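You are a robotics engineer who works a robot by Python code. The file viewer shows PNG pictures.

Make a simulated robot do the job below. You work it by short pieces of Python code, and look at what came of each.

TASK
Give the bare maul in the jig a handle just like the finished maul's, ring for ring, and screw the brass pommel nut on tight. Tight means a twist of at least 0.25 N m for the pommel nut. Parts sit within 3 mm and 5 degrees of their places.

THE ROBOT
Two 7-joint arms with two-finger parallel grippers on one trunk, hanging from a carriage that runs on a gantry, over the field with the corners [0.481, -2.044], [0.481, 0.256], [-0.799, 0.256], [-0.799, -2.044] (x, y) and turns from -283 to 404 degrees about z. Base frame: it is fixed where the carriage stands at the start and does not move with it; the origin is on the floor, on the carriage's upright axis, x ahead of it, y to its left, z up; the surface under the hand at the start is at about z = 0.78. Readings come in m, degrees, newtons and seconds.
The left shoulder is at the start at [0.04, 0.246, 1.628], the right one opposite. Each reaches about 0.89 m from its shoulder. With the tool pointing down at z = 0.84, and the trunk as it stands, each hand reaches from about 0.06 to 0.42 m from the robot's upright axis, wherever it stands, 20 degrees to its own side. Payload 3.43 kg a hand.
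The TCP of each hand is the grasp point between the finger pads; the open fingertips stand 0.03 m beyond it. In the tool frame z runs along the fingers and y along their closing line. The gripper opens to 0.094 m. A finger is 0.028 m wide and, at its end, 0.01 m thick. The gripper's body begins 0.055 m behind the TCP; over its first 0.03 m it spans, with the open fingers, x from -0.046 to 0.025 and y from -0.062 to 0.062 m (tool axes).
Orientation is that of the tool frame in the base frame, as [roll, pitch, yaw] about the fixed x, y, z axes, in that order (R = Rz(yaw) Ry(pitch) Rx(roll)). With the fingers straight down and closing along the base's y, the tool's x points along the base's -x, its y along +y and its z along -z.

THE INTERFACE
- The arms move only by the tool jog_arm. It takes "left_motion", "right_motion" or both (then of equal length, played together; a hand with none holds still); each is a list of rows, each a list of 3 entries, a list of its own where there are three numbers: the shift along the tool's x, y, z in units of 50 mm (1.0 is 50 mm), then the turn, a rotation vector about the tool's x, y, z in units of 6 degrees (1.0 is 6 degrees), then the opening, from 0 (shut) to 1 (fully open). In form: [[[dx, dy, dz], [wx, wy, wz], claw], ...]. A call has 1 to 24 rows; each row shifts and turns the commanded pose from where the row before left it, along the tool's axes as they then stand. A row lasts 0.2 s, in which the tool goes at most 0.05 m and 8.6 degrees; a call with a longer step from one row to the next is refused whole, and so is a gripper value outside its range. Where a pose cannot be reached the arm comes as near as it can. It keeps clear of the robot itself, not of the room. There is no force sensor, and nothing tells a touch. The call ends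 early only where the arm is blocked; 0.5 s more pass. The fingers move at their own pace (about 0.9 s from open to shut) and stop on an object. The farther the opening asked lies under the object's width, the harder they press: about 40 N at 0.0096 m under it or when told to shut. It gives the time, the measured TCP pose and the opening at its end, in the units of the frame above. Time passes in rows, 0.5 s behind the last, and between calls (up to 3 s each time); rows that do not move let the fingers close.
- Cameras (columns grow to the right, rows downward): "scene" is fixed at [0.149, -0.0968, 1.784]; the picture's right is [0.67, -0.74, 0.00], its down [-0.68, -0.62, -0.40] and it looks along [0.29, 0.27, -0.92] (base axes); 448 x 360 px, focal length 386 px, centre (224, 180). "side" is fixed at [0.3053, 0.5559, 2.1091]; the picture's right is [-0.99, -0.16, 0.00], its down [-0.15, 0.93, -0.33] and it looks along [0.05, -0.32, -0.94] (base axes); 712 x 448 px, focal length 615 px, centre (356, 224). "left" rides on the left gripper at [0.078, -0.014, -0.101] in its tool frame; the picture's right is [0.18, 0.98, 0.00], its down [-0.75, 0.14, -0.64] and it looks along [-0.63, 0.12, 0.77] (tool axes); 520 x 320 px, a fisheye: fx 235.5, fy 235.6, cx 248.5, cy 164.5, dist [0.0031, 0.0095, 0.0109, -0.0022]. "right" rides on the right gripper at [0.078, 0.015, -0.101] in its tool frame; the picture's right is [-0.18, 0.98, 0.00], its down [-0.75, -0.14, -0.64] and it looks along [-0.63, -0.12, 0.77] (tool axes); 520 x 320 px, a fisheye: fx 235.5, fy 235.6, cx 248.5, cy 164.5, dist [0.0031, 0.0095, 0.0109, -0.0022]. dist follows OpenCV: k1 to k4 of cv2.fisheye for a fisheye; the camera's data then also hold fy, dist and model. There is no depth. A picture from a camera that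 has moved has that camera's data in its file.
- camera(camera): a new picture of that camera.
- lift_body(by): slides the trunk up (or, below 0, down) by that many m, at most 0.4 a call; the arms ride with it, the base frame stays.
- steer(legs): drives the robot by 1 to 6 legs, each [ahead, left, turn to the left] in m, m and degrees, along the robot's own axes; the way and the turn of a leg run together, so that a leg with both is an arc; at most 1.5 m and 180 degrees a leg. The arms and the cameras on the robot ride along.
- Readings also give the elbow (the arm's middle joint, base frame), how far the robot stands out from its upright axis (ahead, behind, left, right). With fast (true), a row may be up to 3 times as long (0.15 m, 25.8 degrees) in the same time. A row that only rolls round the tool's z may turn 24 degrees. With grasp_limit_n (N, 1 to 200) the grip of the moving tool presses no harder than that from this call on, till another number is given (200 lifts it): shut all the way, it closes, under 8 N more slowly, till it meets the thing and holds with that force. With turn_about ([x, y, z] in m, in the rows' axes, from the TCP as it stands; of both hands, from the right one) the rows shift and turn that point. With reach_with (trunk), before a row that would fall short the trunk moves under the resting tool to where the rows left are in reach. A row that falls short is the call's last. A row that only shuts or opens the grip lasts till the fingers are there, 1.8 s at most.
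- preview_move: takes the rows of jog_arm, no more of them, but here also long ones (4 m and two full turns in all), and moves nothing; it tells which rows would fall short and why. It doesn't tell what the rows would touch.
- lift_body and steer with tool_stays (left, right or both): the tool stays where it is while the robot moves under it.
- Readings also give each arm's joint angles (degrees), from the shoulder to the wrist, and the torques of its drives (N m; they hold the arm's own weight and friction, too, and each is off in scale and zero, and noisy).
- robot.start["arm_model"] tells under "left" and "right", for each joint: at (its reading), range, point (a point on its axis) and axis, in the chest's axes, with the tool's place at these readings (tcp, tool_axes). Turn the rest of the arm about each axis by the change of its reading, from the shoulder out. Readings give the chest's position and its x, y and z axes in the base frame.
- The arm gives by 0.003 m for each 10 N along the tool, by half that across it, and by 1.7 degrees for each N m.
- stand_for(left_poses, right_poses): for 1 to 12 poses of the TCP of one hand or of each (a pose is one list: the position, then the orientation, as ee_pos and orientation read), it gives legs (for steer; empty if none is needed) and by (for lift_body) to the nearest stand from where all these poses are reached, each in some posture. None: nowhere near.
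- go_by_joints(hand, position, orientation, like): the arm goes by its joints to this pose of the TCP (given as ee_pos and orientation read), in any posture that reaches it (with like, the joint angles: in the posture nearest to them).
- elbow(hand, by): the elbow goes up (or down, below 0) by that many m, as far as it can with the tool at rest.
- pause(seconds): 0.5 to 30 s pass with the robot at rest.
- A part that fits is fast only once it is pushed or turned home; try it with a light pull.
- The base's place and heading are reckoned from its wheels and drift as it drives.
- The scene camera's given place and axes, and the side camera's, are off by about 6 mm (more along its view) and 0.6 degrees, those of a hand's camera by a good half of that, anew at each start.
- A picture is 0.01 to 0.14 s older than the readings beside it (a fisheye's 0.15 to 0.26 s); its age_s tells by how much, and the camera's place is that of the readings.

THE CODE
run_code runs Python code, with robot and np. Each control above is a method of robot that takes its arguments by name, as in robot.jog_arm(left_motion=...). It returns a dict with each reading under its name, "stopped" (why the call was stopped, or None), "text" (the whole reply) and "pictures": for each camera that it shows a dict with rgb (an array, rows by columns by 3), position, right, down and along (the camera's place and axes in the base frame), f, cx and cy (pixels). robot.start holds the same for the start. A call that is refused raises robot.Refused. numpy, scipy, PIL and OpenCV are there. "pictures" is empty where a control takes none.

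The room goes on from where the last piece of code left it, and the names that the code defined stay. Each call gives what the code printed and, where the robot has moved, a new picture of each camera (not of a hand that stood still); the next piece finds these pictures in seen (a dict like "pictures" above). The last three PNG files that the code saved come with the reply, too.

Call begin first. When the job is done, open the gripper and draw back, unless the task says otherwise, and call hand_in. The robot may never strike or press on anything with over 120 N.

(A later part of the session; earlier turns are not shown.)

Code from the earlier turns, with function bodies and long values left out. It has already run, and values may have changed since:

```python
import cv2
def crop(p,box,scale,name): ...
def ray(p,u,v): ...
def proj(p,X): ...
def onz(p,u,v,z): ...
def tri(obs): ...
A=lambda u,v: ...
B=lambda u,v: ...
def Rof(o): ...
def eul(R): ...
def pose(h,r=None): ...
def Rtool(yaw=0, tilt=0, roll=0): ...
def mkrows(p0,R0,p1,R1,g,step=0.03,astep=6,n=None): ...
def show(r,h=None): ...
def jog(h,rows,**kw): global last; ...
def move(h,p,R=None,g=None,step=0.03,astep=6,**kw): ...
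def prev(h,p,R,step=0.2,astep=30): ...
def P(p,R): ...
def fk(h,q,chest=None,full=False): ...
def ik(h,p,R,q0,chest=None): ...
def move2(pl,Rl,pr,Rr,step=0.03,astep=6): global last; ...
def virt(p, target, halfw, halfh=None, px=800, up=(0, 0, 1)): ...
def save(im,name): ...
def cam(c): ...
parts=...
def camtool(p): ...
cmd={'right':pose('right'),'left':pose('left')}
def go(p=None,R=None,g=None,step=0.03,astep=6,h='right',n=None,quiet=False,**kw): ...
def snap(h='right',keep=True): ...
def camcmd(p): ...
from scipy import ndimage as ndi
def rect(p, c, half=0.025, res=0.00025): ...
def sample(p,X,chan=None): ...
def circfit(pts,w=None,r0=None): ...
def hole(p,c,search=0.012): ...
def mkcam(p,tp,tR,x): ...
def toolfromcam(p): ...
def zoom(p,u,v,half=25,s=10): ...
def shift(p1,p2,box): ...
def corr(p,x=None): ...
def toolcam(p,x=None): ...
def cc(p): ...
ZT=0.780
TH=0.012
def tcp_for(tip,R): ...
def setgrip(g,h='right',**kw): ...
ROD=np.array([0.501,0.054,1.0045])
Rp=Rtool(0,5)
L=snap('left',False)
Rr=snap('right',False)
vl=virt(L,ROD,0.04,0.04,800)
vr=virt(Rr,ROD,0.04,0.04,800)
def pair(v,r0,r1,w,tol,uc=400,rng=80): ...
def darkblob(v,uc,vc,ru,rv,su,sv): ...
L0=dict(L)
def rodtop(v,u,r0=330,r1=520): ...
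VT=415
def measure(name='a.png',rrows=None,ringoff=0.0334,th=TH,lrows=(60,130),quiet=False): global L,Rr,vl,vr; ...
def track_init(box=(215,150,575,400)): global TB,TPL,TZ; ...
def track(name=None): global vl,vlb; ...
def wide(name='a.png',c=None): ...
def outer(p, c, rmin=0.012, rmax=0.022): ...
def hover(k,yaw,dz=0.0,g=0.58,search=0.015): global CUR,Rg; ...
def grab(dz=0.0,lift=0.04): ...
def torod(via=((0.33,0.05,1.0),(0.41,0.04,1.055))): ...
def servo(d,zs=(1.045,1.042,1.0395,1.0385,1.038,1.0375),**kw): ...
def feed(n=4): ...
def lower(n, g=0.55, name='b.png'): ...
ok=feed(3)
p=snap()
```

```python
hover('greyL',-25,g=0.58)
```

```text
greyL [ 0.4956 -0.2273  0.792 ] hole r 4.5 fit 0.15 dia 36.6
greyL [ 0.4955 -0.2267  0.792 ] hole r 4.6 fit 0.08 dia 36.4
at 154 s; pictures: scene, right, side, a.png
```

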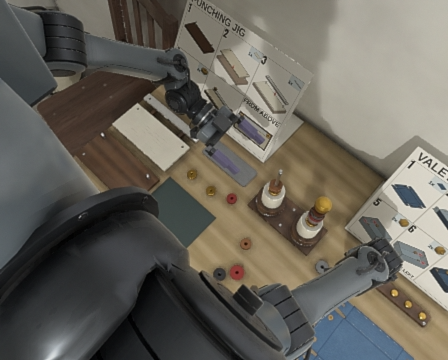

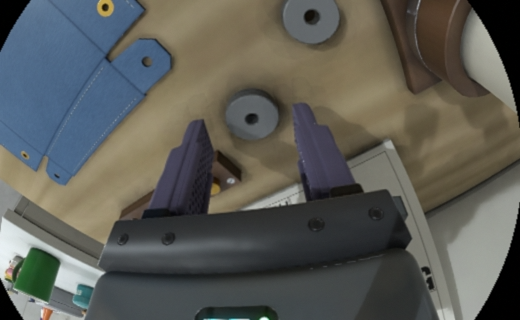

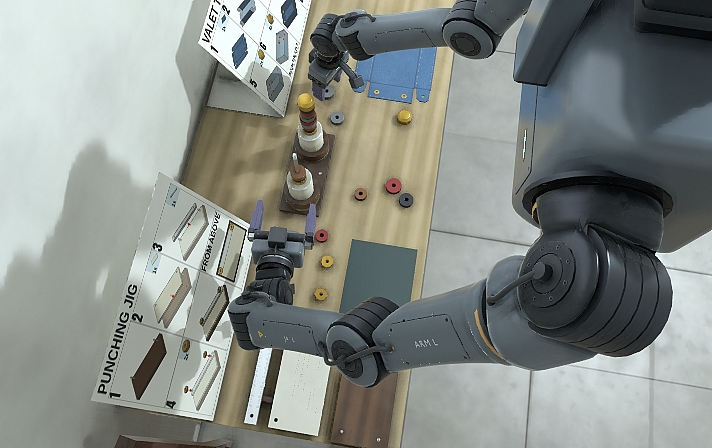

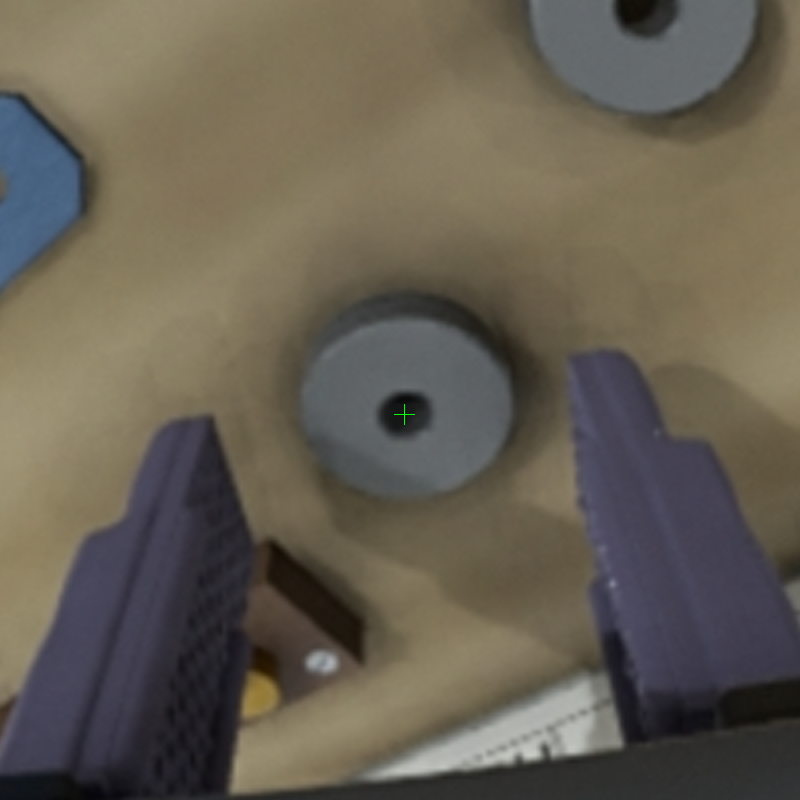

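```python
_measure=measure
def measure(*a,**k):
    global HGT
    import io,contextlib,re
    b=io.StringIO()
    with contextlib.redirect_stdout(b): d=_measure(*a,**k)
    print(b.getvalue().strip());HGT=float(re.search(r'height (\S+)',b.getvalue()).group(1))
    return d
def servo(d,**kw):
    for attempt in range(3):
        while HGT>5.5:
            if np.linalg.norm(d)>0.005: print('large offset');return d,False
            dz=min(0.0035,(HGT-3.5)/1000)
            p=cmd['right'][0];go([p[0]-0.6*d[0],p[1]-0.6*d[1],p[2]-dz],step=0.004,quiet=True)
            d=measure('a.png',**kw)
            if cmd['right'][0][2]<1.034: return d,False
        if np.linalg.norm(d)<0.001: return d,True
        p=cmd['right'][0];go([p[0]-0.6*d[0],p[1]-0.6*d[1],p[2]+0.012],step=0.006,quiet=True)
        go(cmd['right'][0]-[0,0,0.004],step=0.004,quiet=True);print('again')
        d=measure('a.png',**kw)
    return d,False
grab()
torod(((0.40,-0.20,0.96),(0.39,-0.02,1.055)))
d=measure('a.png')
d,ok=servo(d)
if ok: ok=feed()
print(ok,cmd['right'][0])
```

```text
cmd [ 0.4927 -0.2256  0.8134] err mm [0.8 0.2 1.1] deg [ 0.2 -0.3 -0.2] gap 0.0546 q [15.1, 5.4, 17.1, 35.8, -0.5, -46.7, 7.8]
gap 0.0359
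cmd [ 0.4927 -0.2256  0.8534] err mm [1.  1.2 1. ] deg [ 0.3 -0.4 -0.4] gap 0.0359 q [8.0, 3.3, 17.7, 54.2, -0.8, -57.6, 8.1]
cmd [0.497  0.0545 1.049 ] err mm [ 0.1 -1.3 -1. ] deg [ 0.1 -0.2 -0.3] gap 0.0359 q [1.8, 1.3, -22.8, 95.2, -2.8, -91.5, 26.0]
hole-rod mm [0.01 0.18] height 11.6 | L rod 388.0 w 72 hole 388 307 | R rod 401.5 w 65 hole [400. 265.] 4.5
hole-rod mm [0.05 0.28] height 9.4 | L rod 387.5 w 73 hole 387 328 | R rod 402.5 w 65 hole [400. 286.] 4.7
hole-rod mm [-0.    0.23] height 6.3 | L rod 388.0 w 72 hole 388 356 | R rod 403.0 w 64 hole [402. 309.] 4.6
hole-rod mm [-0.17  0.33] height 3.3 | L rod 387.5 w 73 hole 389 384 | R rod 404.5 w 63 hole [403. 325.] 4.7
sunk 4.9 of 3.0 mm, dx 0.6, score 0.92 tq [10.98, -2.29, 0.22, 9.57, 0.15, -0.06, 0.11]
sunk 6.2 of 6.0 mm, dx 0.4, score 0.93 tq [11.32, -3.16, -0.13, 9.14, 0.17, 0.07, -0.01]
sunk 12.4 of 9.0 mm, dx 0.0, score 0.91 tq [9.74, -1.55, -0.07, 9.4, 0.21, 0.15, 0.04]
sunk 12.9 of 12.0 mm, dx 0.0, score 0.92 tq [10.0, -2.98, 0.77, 9.45, 0.06, 0.06, -0.03]
True [0.497  0.0541 1.0272]
at 169 s; pictures: scene, right, side, c.png, a.png, b.png
```

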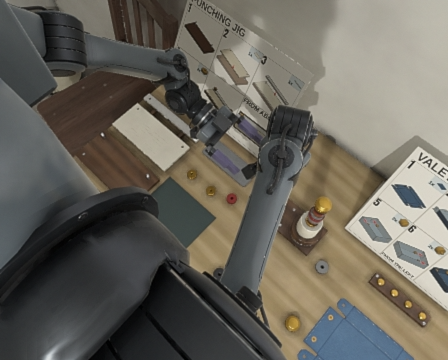

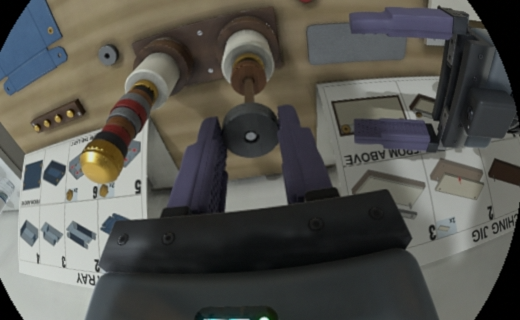

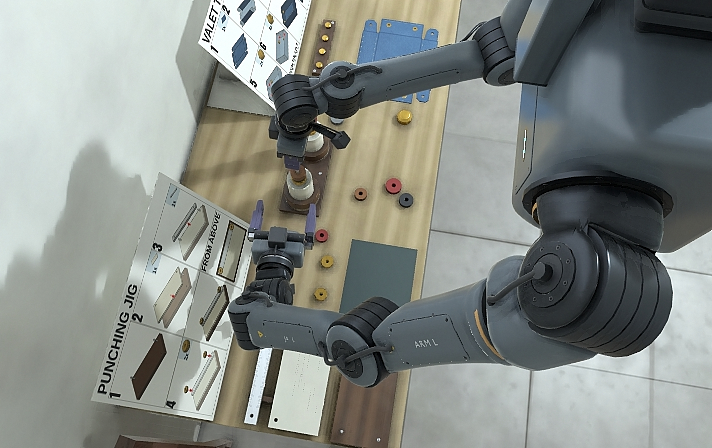

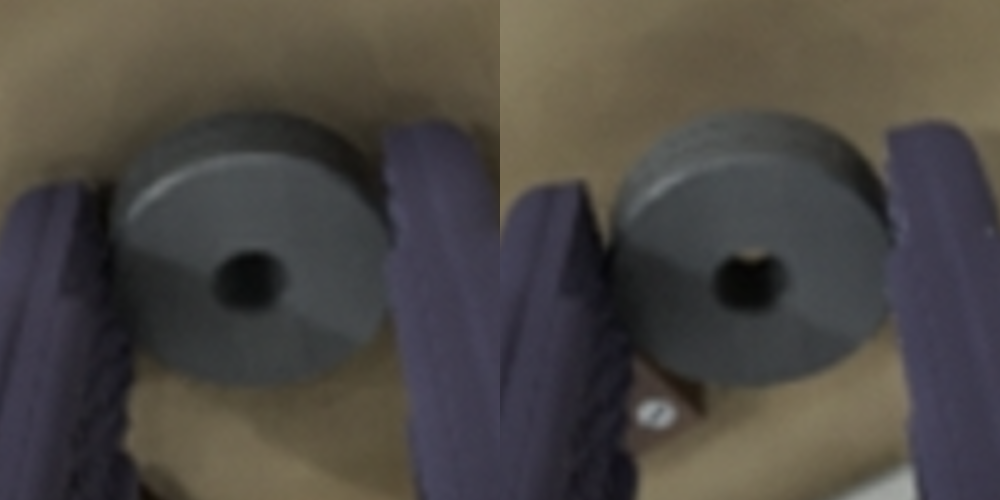

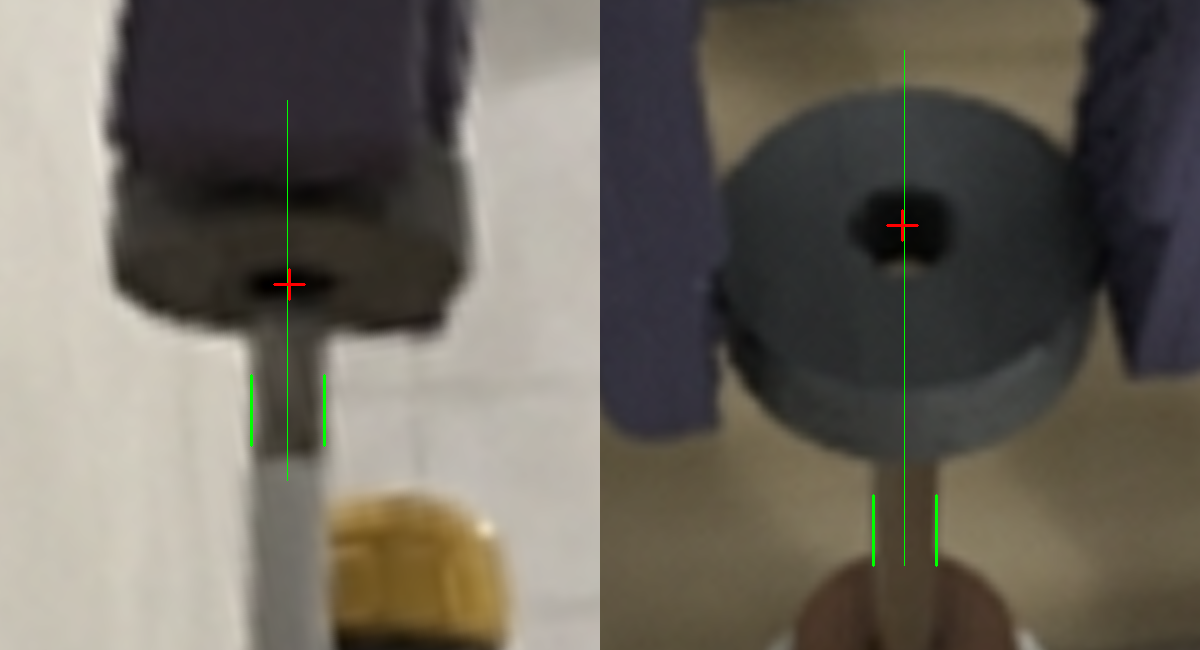

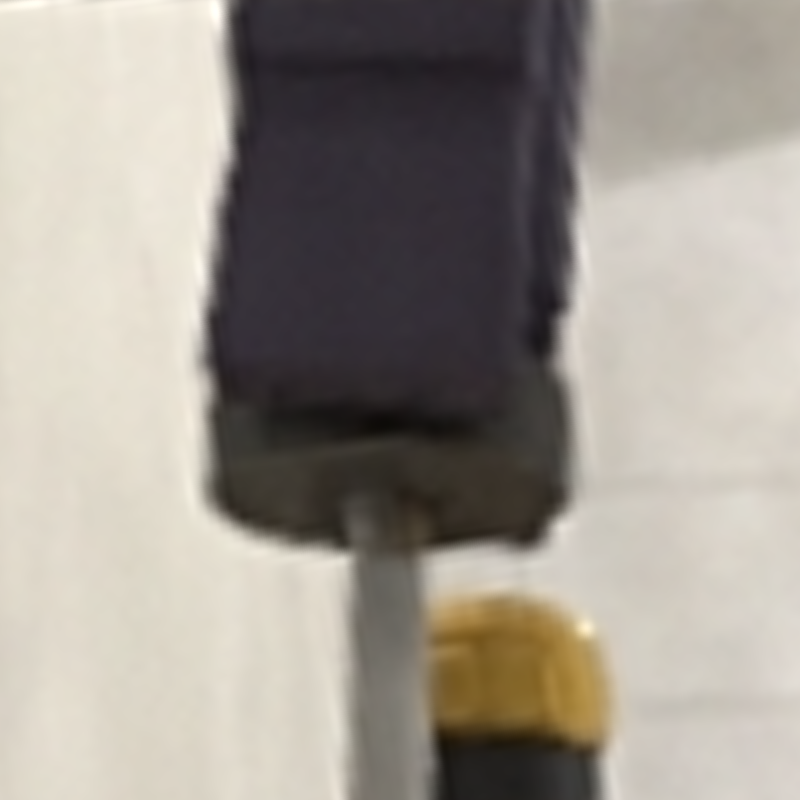

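```python
lower(3,g=0.6)
go([0.40,0.03,1.055],Rp,step=0.03,quiet=True)
go([0.31,0.0,0.95],Rtool(-20,5),step=0.03,quiet=True)
parts['redL']=(0.294,-0.005);parts['blkL']=(0.260,0.025)
hover('redL',-41,g=0.6)
```

```text
1.0072 [ 1.7  0.  -1. ] [10.42, -2.7, -0.05, 9.29, 0.21, 0.11, 0.05]
0.9872 [2.3 0.  0.2] [10.16, -2.51, 0.43, 9.28, 0.16, 0.06, 0.13]
0.9672 [ 1.7 -0.5 -0. ] [10.97, -2.42, -0.01, 9.65, 0.05, 0.2, -0.03]
0.955 [ 3.3 -1.4  1. ] [11.06, -2.7, 1.1, 8.29, 0.06, 0.26, -0.05]
gap 0.0558
redL [ 0.2935 -0.0082  0.792 ] hole r 4.5 fit 0.17 dia 36.6
redL [ 0.2942 -0.0051  0.792 ] hole r 4.8 fit 0.12 dia 36.0
at 182 s; pictures: scene, right, side, b.png, a.png
```

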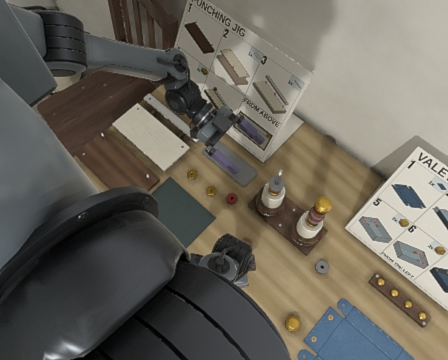

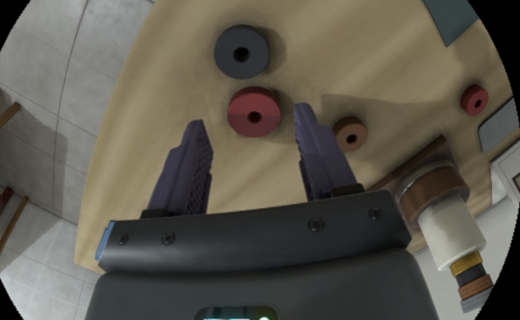

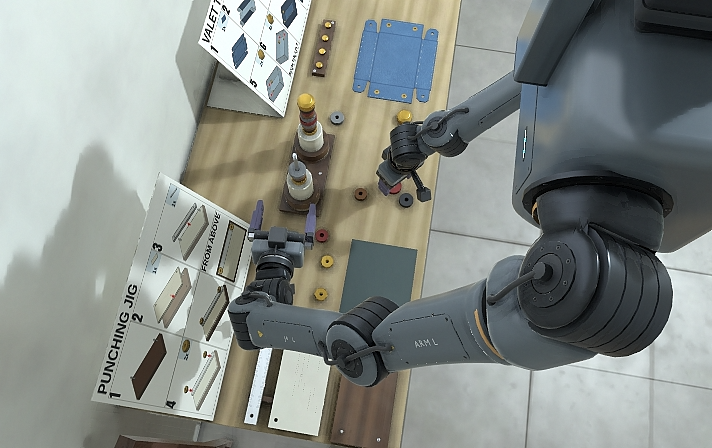

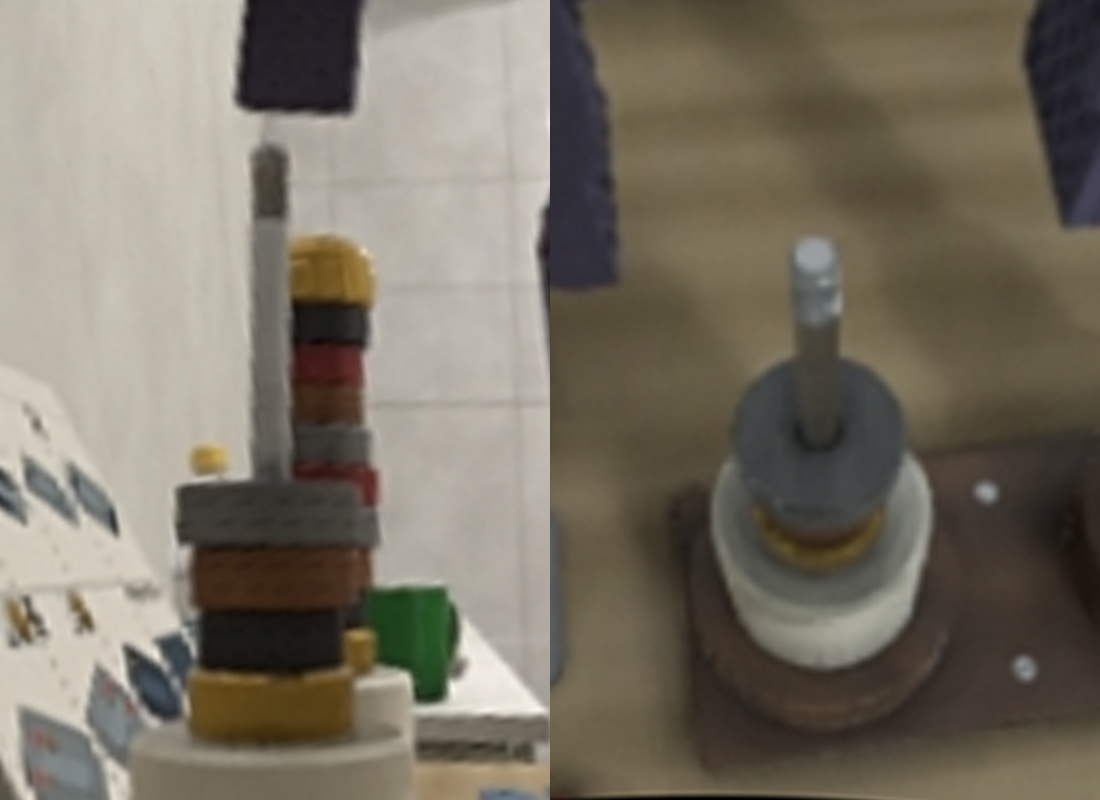

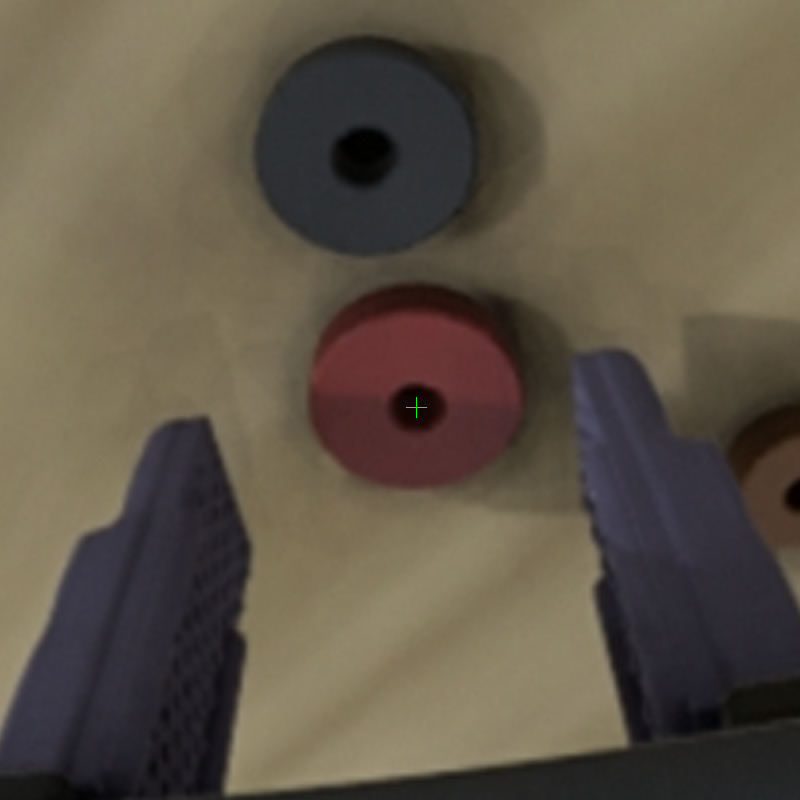

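```python
grab()
torod(((0.32,0.0,0.95),(0.40,0.03,1.055)))
d=measure('a.png')
d,ok=servo(d)
if ok: ok=feed()
print(ok,cmd['right'][0])
```

```text
cmd [ 0.2919 -0.0034  0.8134] err mm [ 2.1 -1.  -1.2] deg [ 0.2 -0.3 -0.3] gap 0.0558 q [-17.9, 4.5, -25.4, 72.4, 13.2, -51.4, 56.1]
gap 0.0348
cmd [ 0.2919 -0.0034  0.8534] err mm [ 2.9  0.1 -1.7] deg [ 0.2 -0.3 -0.3] gap 0.0348 q [-21.6, 6.8, -26.4, 83.4, 15.9, -58.0, 54.4]
cmd [0.497  0.0545 1.049 ] err mm [ 1.4 -1.  -0.6] deg [-0.2 -0.3 -0.1] gap 0.0348 q [1.7, 1.4, -22.5, 95.2, -5.5, -91.5, 28.1]
hole-rod mm [1.39 0.25] height 14.3 | L rod 387.5 w 73 hole 374 282 | R rod 402.0 w 70 hole [398. 237.] 4.9
hole-rod mm [1.05 0.42] height 11.3 | L rod 387.5 w 73 hole 377 310 | R rod 404.5 w 67 hole [400. 265.] 4.9
hole-rod mm [ 1.15 -0.05] height 8.3 | L rod 388.0 w 72 hole 377 338 | R rod 405.0 w 66 hole [405. 293.] 4.9
hole-rod mm [ 0.65 -0.6 ] height 4.6 | L rod 387.5 w 73 hole 382 372 | R rod 400.0 w 66 hole [405. 319.] 4.8
sunk 3.4 of 3.0 mm, dx -0.1, score 0.97 tq [10.5, -2.09, 0.59, 9.14, 0.22, 0.2, 0.0]
sunk 6.7 of 6.0 mm, dx 0.0, score 0.92 tq [10.27, -2.07, 1.04, 9.94, 0.16, 0.08, -0.02]
sunk 12.2 of 9.0 mm, dx -0.9, score 0.94 tq [9.85, -1.72, 0.5, 8.96, 0.2, 0.14, -0.04]
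sunk 14.8 of 12.0 mm, dx -1.0, score 0.93 tq [11.02, -1.82, 0.75, 9.24, 0.17, 0.13, -0.06]
True [0.4948 0.0541 1.0265]
at 196 s; pictures: scene, right, side, c.png, a.png, b.png
```

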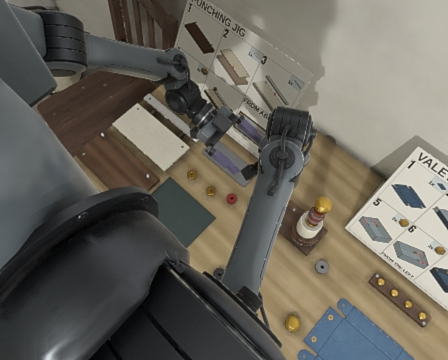

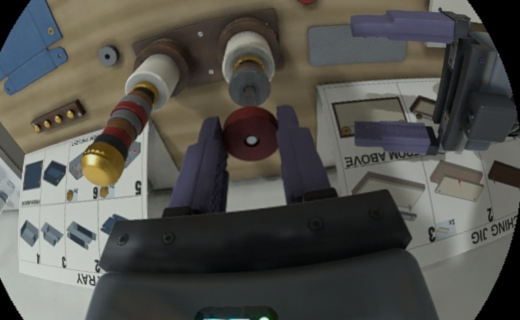

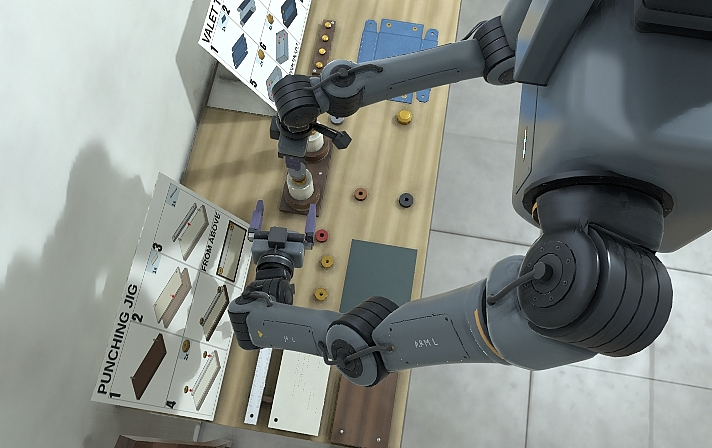

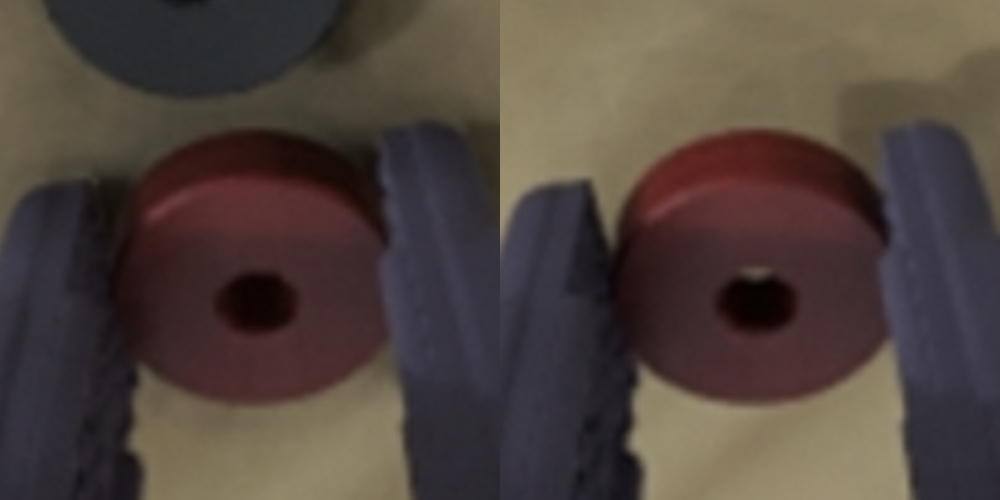

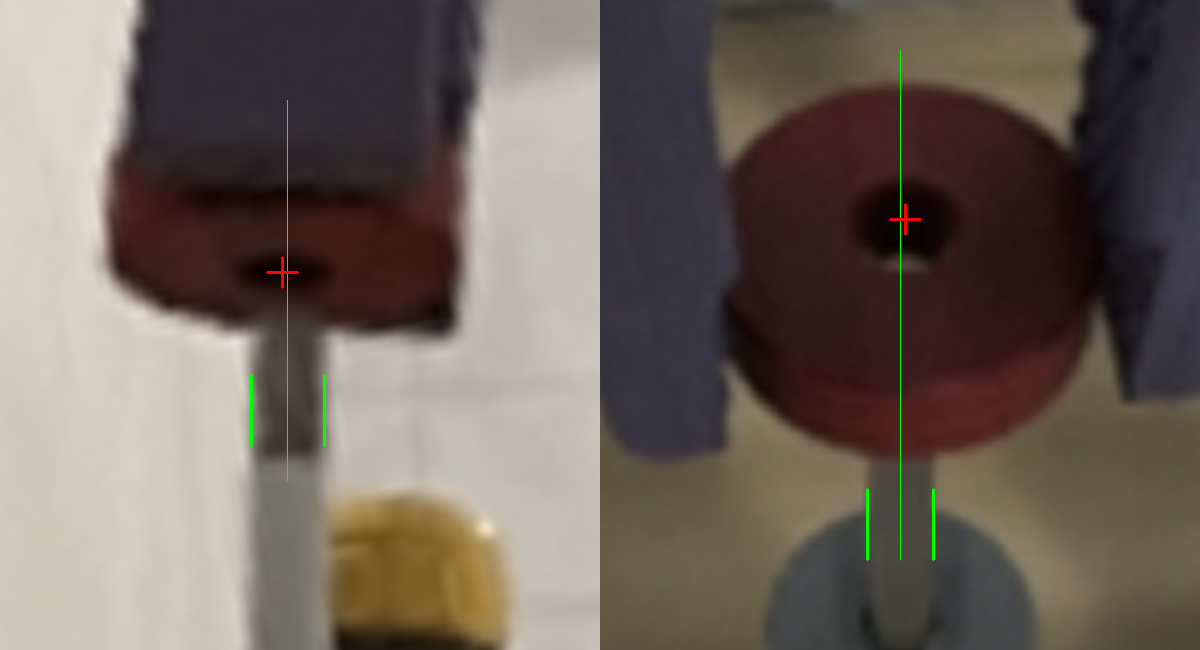

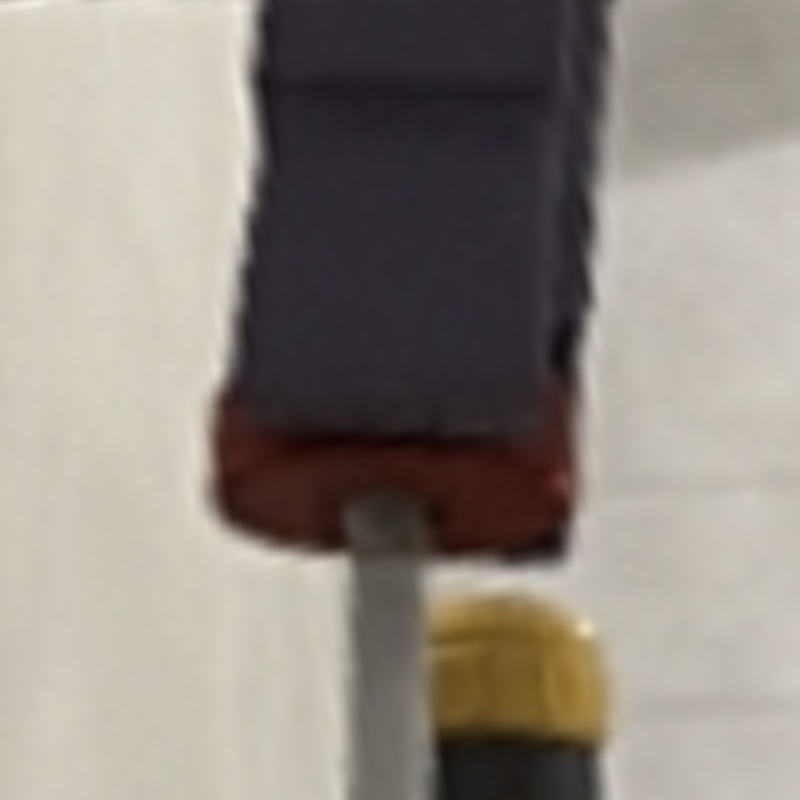

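```python
lower(4,g=0.6)
go([0.39,-0.02,1.055],Rp,step=0.03,quiet=True)
go([0.38,-0.18,0.97],Rtool(25,5),step=0.03,quiet=True)
go([0.43,-0.185,0.89],Rtool(50,5),step=0.03,quiet=True)
hover('greyS',50,g=0.56)
```

```text
1.0065 [ 1.6 -0.3 -2.4] [10.7, -2.72, 0.59, 9.22, 0.17, 0.03, -0.01]
0.9865 [ 1.8 -0.4 -1.1] [10.65, -2.66, 0.3, 8.61, 0.22, 0.03, 0.02]
0.9665 [3.  1.1 1.1] [10.3, -2.47, 0.72, 8.98, 0.07, 0.11, 0.08]
0.9654 [3.1 1.1 2. ] [9.87, -2.78, 1.19, 7.36, 0.12, 0.46, 0.02]
gap 0.057
greyS [ 0.4588 -0.1604  0.792 ] hole r 4.5 fit 0.21 dia 32.4
greyS [ 0.4558 -0.1582  0.792 ] hole r 4.5 fit 0.19 dia 32.4
at 210 s; pictures: scene, right, side, b.png, a.png
```

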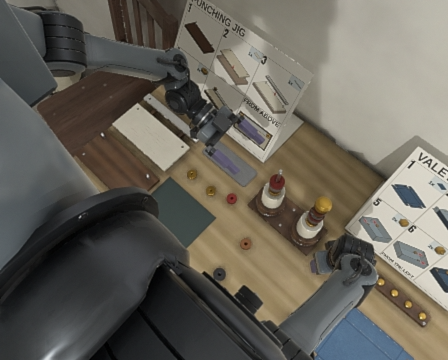

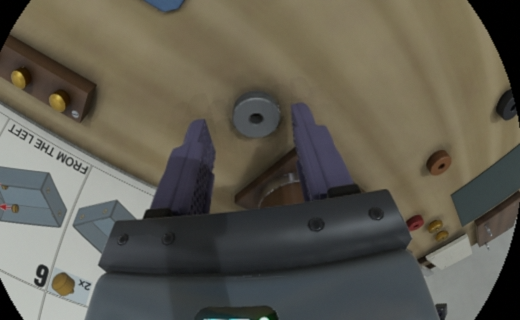

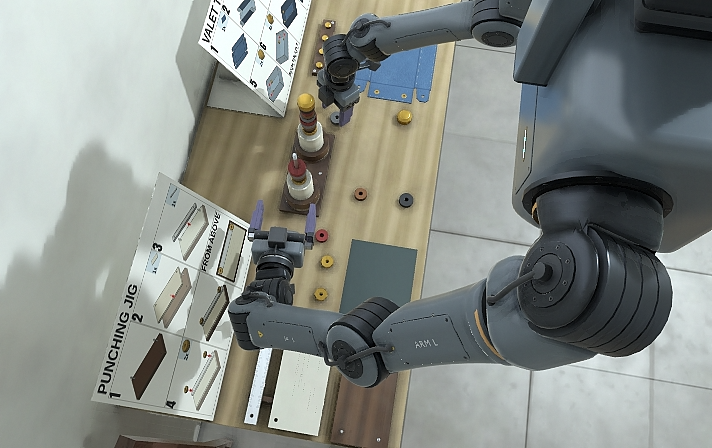

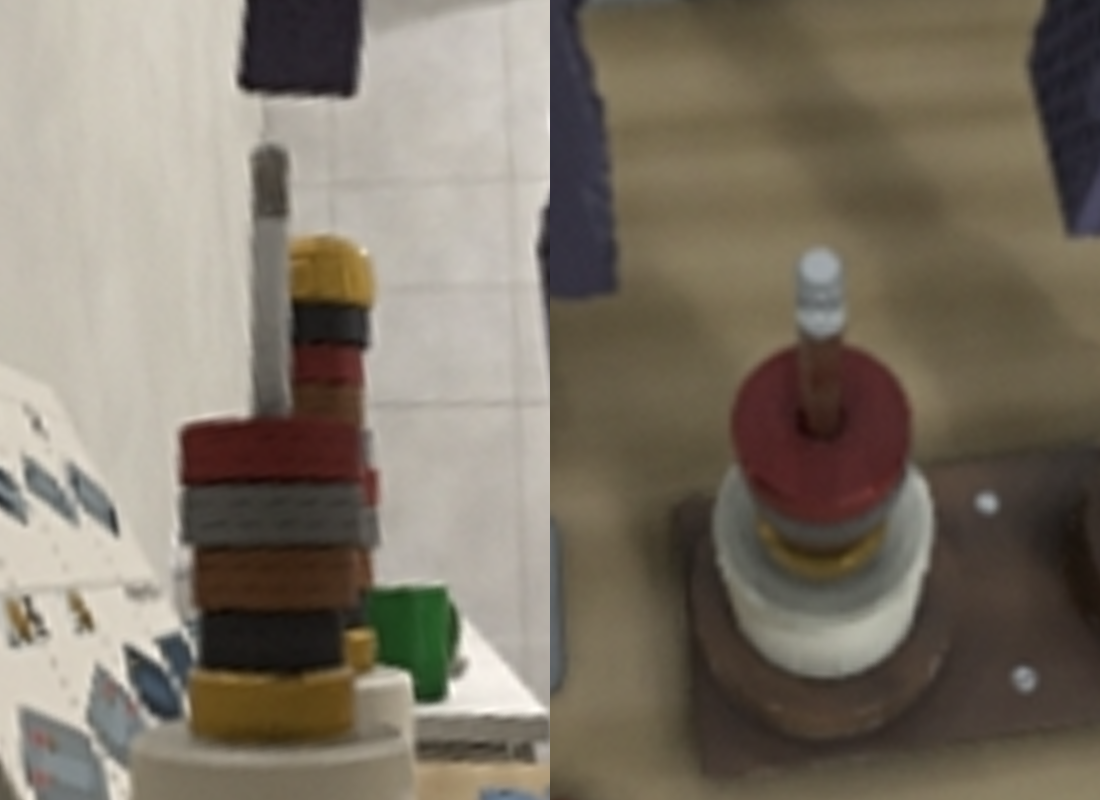

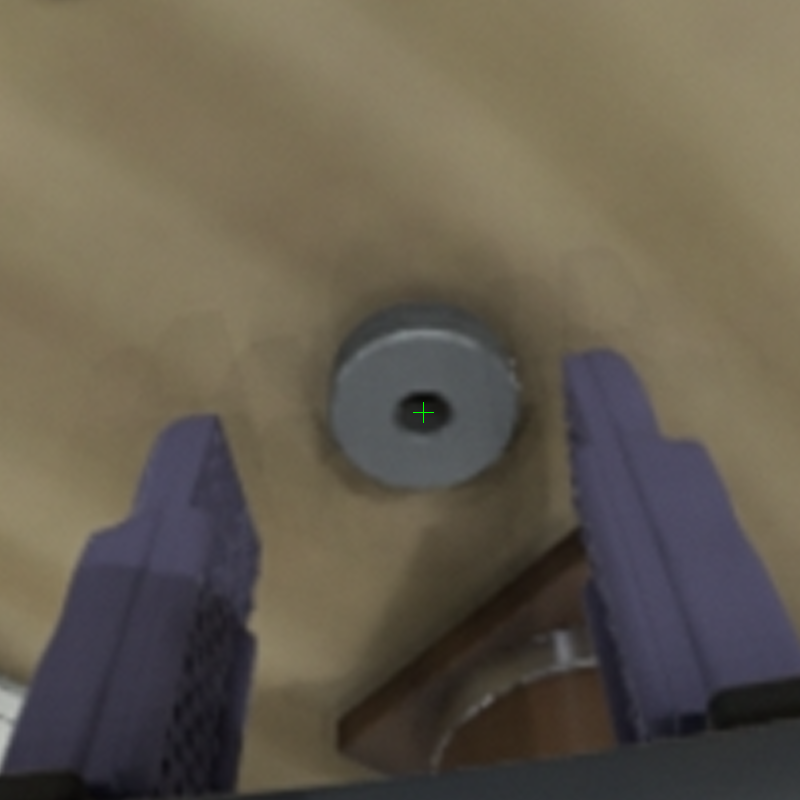

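```python
grab()
go([0.42,-0.19,0.89],Rtool(50,5),step=0.02,quiet=True)
go([0.38,-0.18,0.97],Rtool(25,5),step=0.03,quiet=True)
PIN=np.array([0.4965,0.0545])
torod(((0.39,-0.02,1.055),))
d=measure('a.png')
d,ok=servo(d)
if ok: ok=feed()
print(ok,cmd['right'][0])
```

```text
cmd [ 0.4538 -0.1602  0.8134] err mm [ 1.5  1.5 -1.8] deg [-0.3 -0.2 -0.2] gap 0.053 q [6.1, 10.8, -1.6, 47.7, -21.9, -47.8, -32.0]
gap 0.0314
cmd [ 0.4538 -0.1602  0.8534] err mm [ 1.3  0.3 -0.7] deg [-0.3 -0.2 -0.2] gap 0.0314 q [0.6, 11.0, 1.9, 61.8, -27.3, -56.3, -27.8]
cmd [0.4965 0.0545 1.049 ] err mm [ 3.1  1.1 -0.5] deg [ 0.1 -0.   0. ] gap 0.0314 q [2.0, 0.9, -21.6, 94.8, -8.6, -91.6, 30.2]
hole-rod mm [ 2.24 -5.92] height 12.0 | L rod 388.0 w 72 hole 373 303 | R rod 355.0 w 76 hole [401. 259.] 4.9
large offset
False [0.4965 0.0545 1.049 ]
at 223 s; pictures: scene, right, side, c.png, a.png
```

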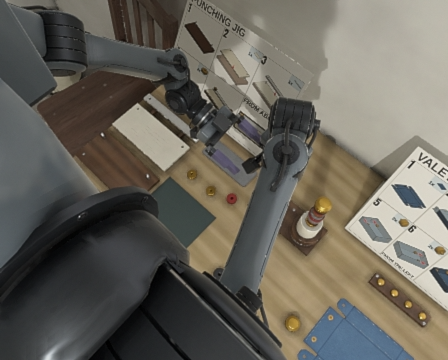

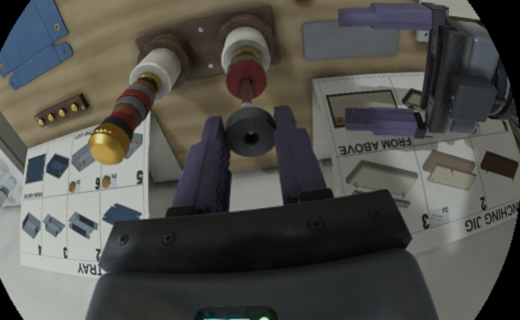

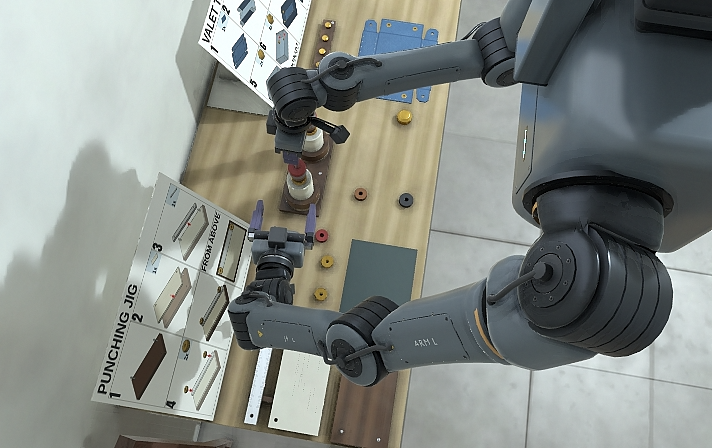

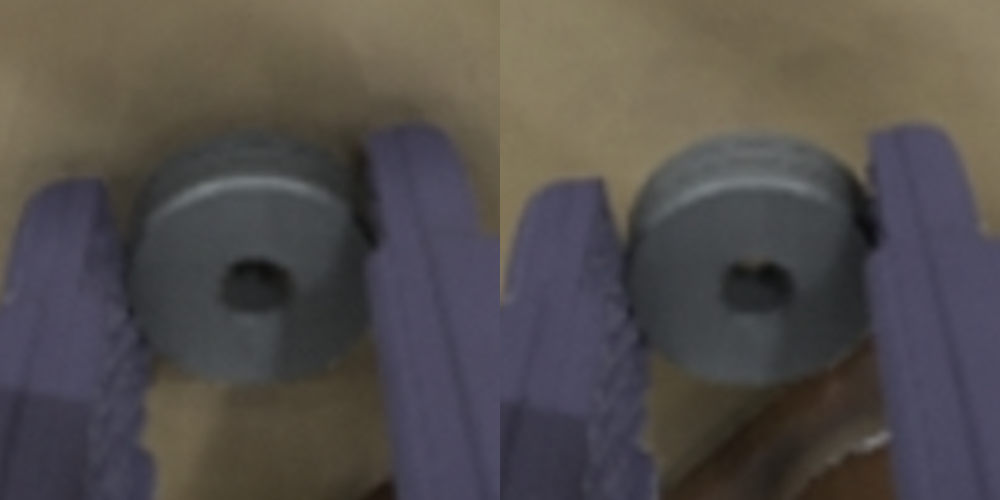

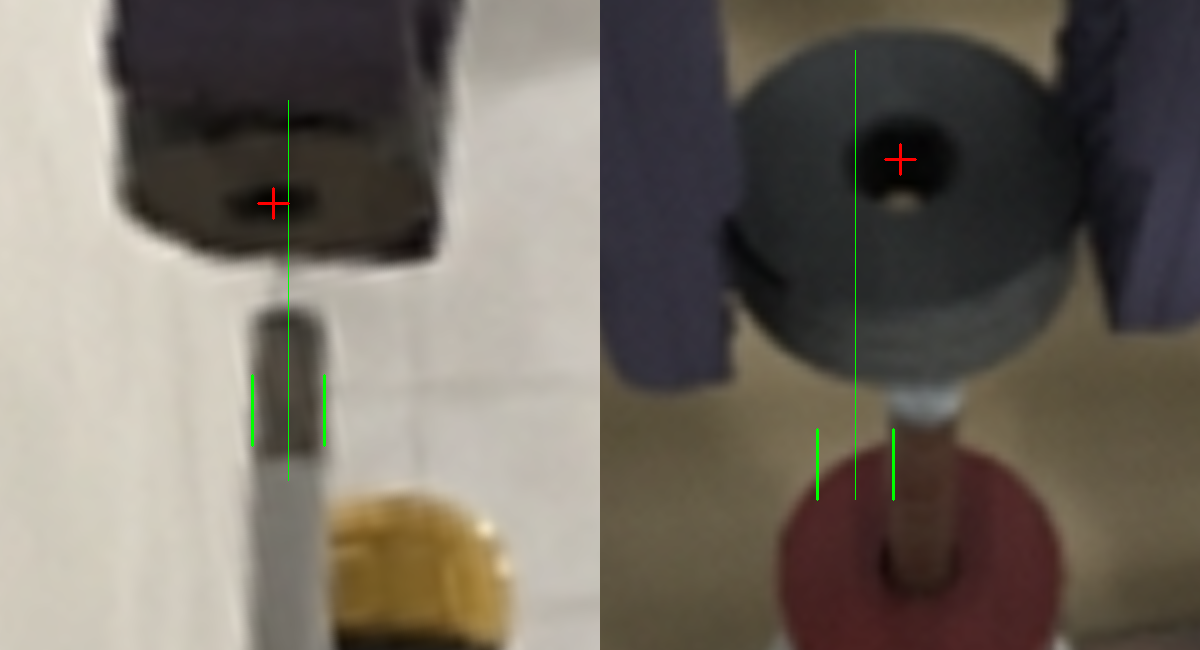

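```python
def symaxis(v,r0,r1,kmin=60,kmax=175,uc=400,rng=60):
    im=v['rgb'][r0:r1].astype(np.float32)
    g=np.linalg.norm(ndi.gaussian_filter(im,(2,4,0),order=(0,1,0)),axis=2)
    g=np.minimum(g,2.5)
    k=np.arange(kmin,kmax);us=np.arange(uc-rng,uc+rng)
    sc=np.array([(g[:,u-k]*g[:,u+k]).sum() for u in us])
    i=sc.argmax();
    if 0<i<len(us)-1: return us[i]+0.5*(sc[i-1]-sc[i+1])/(sc[i-1]-2*sc[i]+sc[i+1])
    return us[i]
SYMOFF=0.0
def planeoff(v,u_rod,v_rod,u_h,v_h,zb):
    o,d=ray(v,u_rod,v_rod);n=np.cross(d,[0,0,1.]);n/=np.linalg.norm(n)
    o,dh=ray(v,u_h,v_h);D=np.linalg.norm(np.array([ROD[0],ROD[1],zb])-o)
    return n[:2],n@dh*D
def measure(name='a.png',calib=False,ringoff=0.0334,th=TH,lrows=(60,130)):
    global L,Rr,vl,vr,HGT,SYMOFF
    L=snap('left',False);Rr=snap('right',False)
    for k in ('position','right','down','along'): L[k]=L0[k]
    zb=cmd['right'][0][2]-ringoff
    vl=virt(L,ROD,0.04,0.04,800);vr=virt(cc(Rr),ROD,0.04,0.04,800)
    il=vl['rgb'].copy();ir=vr['rgb'].copy()
    a,b=pair(vl,VT+lrows[0],VT+lrows[1],74,8,385,50);ul=(a+b)/2
    hv=VT-(zb-ROD[2])*9300-30
    lo,hi=hv-40,min(hv+40,VT-25)
    hu,hv=darkblob(vl,ul,(lo+hi)/2,42,15,70,max((hi-lo)/2,5))
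    for x in (a,b): cv2.line(il,(int(x),VT+lrows[0]),(int(x),VT+lrows[1]),(0,255,0),2)
    cv2.line(il,(int(ul),200),(int(ul),580),(0,255,0),1);cv2.drawMarker(il,(int(hu),int(hv)),(255,0,0),cv2.MARKER_CROSS,30,2)
    c,r,e,s=hole(cc(Rr),[ROD[0],ROD[1],zb+th]);hr=proj(vr,c)
    r0,r1=600,740
    us=symaxis(vr,r0,r1)
    n1,e1=planeoff(vl,ul,VT+np.mean(lrows),hu,hv,zb);n2,e2=planeoff(vr,us,(r0+r1)/2,*hr,zb)
    if calib:
        t0=int(max(hr[1]+245,440));t1=t0+35
        a2,b2=pair(vr,t0,t1,72,8,us,30)
        n3,e3=planeoff(vr,(a2+b2)/2,(t0+t1)/2,*hr,zb);SYMOFF=e3-e2
        for x in (a2,b2): cv2.line(ir,(int(x),t0),(int(x),t1),(0,255,255),2)
        print('thread',(a2+b2)/2,b2-a2,'symoff mm',round(SYMOFF*1000,2))
    cv2.line(ir,(int(us),150),(int(us),r1),(0,255,0),1);cv2.drawMarker(ir,(int(hr[0]),int(hr[1])),(255,0,0),cv2.MARKER_CROSS,30,2)
    save(np.hstack([il[100:800,100:700],ir[100:800,100:700]]),name)
    d=np.linalg.solve(np.array([n1,n2]),[e1,e2+SYMOFF]);HGT=(VT-hv)/9.3
    print('hole-rod mm',(d*1000).round(2),'height',round(HGT,1),'| L rod',ul,'w',b-a,'hole',hu,hv,'| R axis',round(us,1),'hole',hr.round(0),round(r*1000,1))
    return d
go(cmd['right'][0]+[-0.001,-0.0015,0.011],step=0.005,quiet=True)
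go(cmd['right'][0]+[0,0,-0.005],step=0.005,quiet=True)
d=measure('a.png',calib=True)
```

```text
thread 409.0 74 symoff mm 0.85
hole-rod mm [-1.   -0.74] height 17.5 | L rod 388.0 w 72 hole 399 252 | R axis 413.4 hole [421. 228.] 4.9
at 225 s; pictures: scene, right, side, a.png
```

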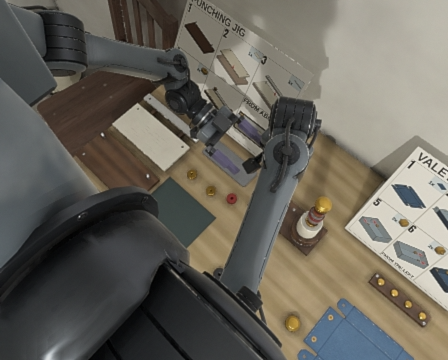

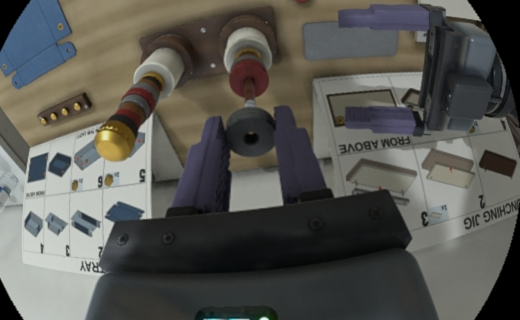

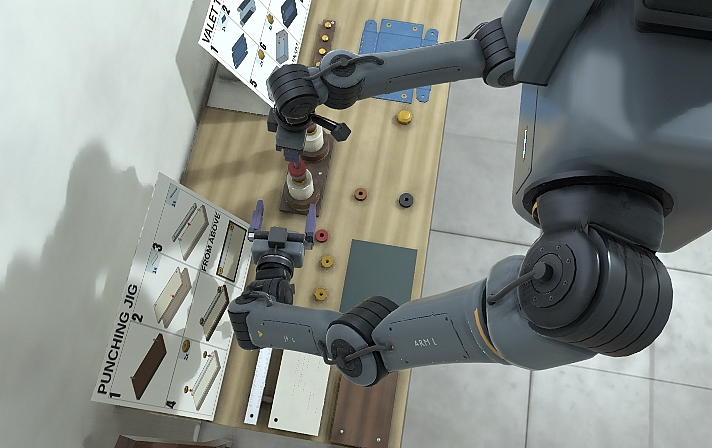

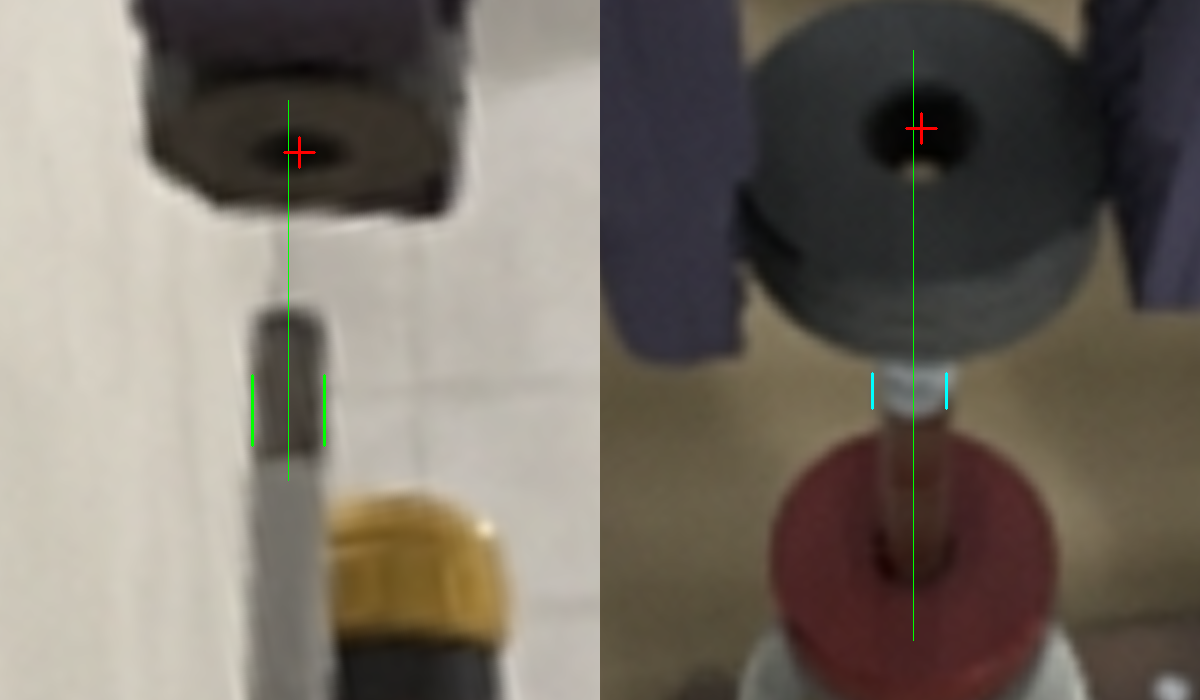

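```python
SYMOFF=0.0001
d=measure('a.png')
d,ok=servo(d)
if ok: ok=feed()
print(ok,cmd['right'][0])
```

```text
hole-rod mm [-1.1   0.11] height 17.5 | L rod 388.0 w 72 hole 399 252 | R axis 413.5 hole [420. 228.] 4.8
hole-rod mm [-1.03 -0.48] height 16.0 | L rod 388.0 w 72 hole 399 266 | R axis 409.1 hole [419. 243.] 4.9
hole-rod mm [ 1.45 -0.75] height 11.6 | L rod 388.0 w 72 hole 375 307 | R axis 407.1 hole [415. 262.] 4.9
hole-rod mm [ 0.77 -0.26] height 9.1 | L rod 388.0 w 72 hole 381 330 | R axis 407.5 hole [411. 291.] 5.0
hole-rod mm [-0.53 -0.47] height 6.5 | L rod 388.0 w 72 hole 394 355 | R axis 404.6 hole [411. 316.] 4.9
hole-rod mm [-0.42 -0.54] height 2.8 | L rod 388.0 w 72 hole 393 389 | R axis 402.1 hole [408. 333.] 4.9
sunk 5.3 of 3.0 mm, dx 0.5, score 0.98 tq [9.17, -2.34, -0.45, 9.39, 0.13, 0.01, 0.04]
sunk 5.8 of 6.0 mm, dx -0.1, score 0.98 tq [11.25, -2.63, -0.31, 9.45, 0.19, 0.06, 0.06]
sunk 9.4 of 9.0 mm, dx 0.0, score 0.97 tq [10.2, -2.12, 0.84, 8.81, 0.1, -0.06, -0.16]
sunk 12.2 of 12.0 mm, dx -0.1, score 0.96 tq [10.51, -4.01, 0.15, 8.97, 0.16, 0.09, -0.01]
True [0.4958 0.0541 1.026 ]
at 230 s; pictures: scene, right, side, a.png, b.png
```

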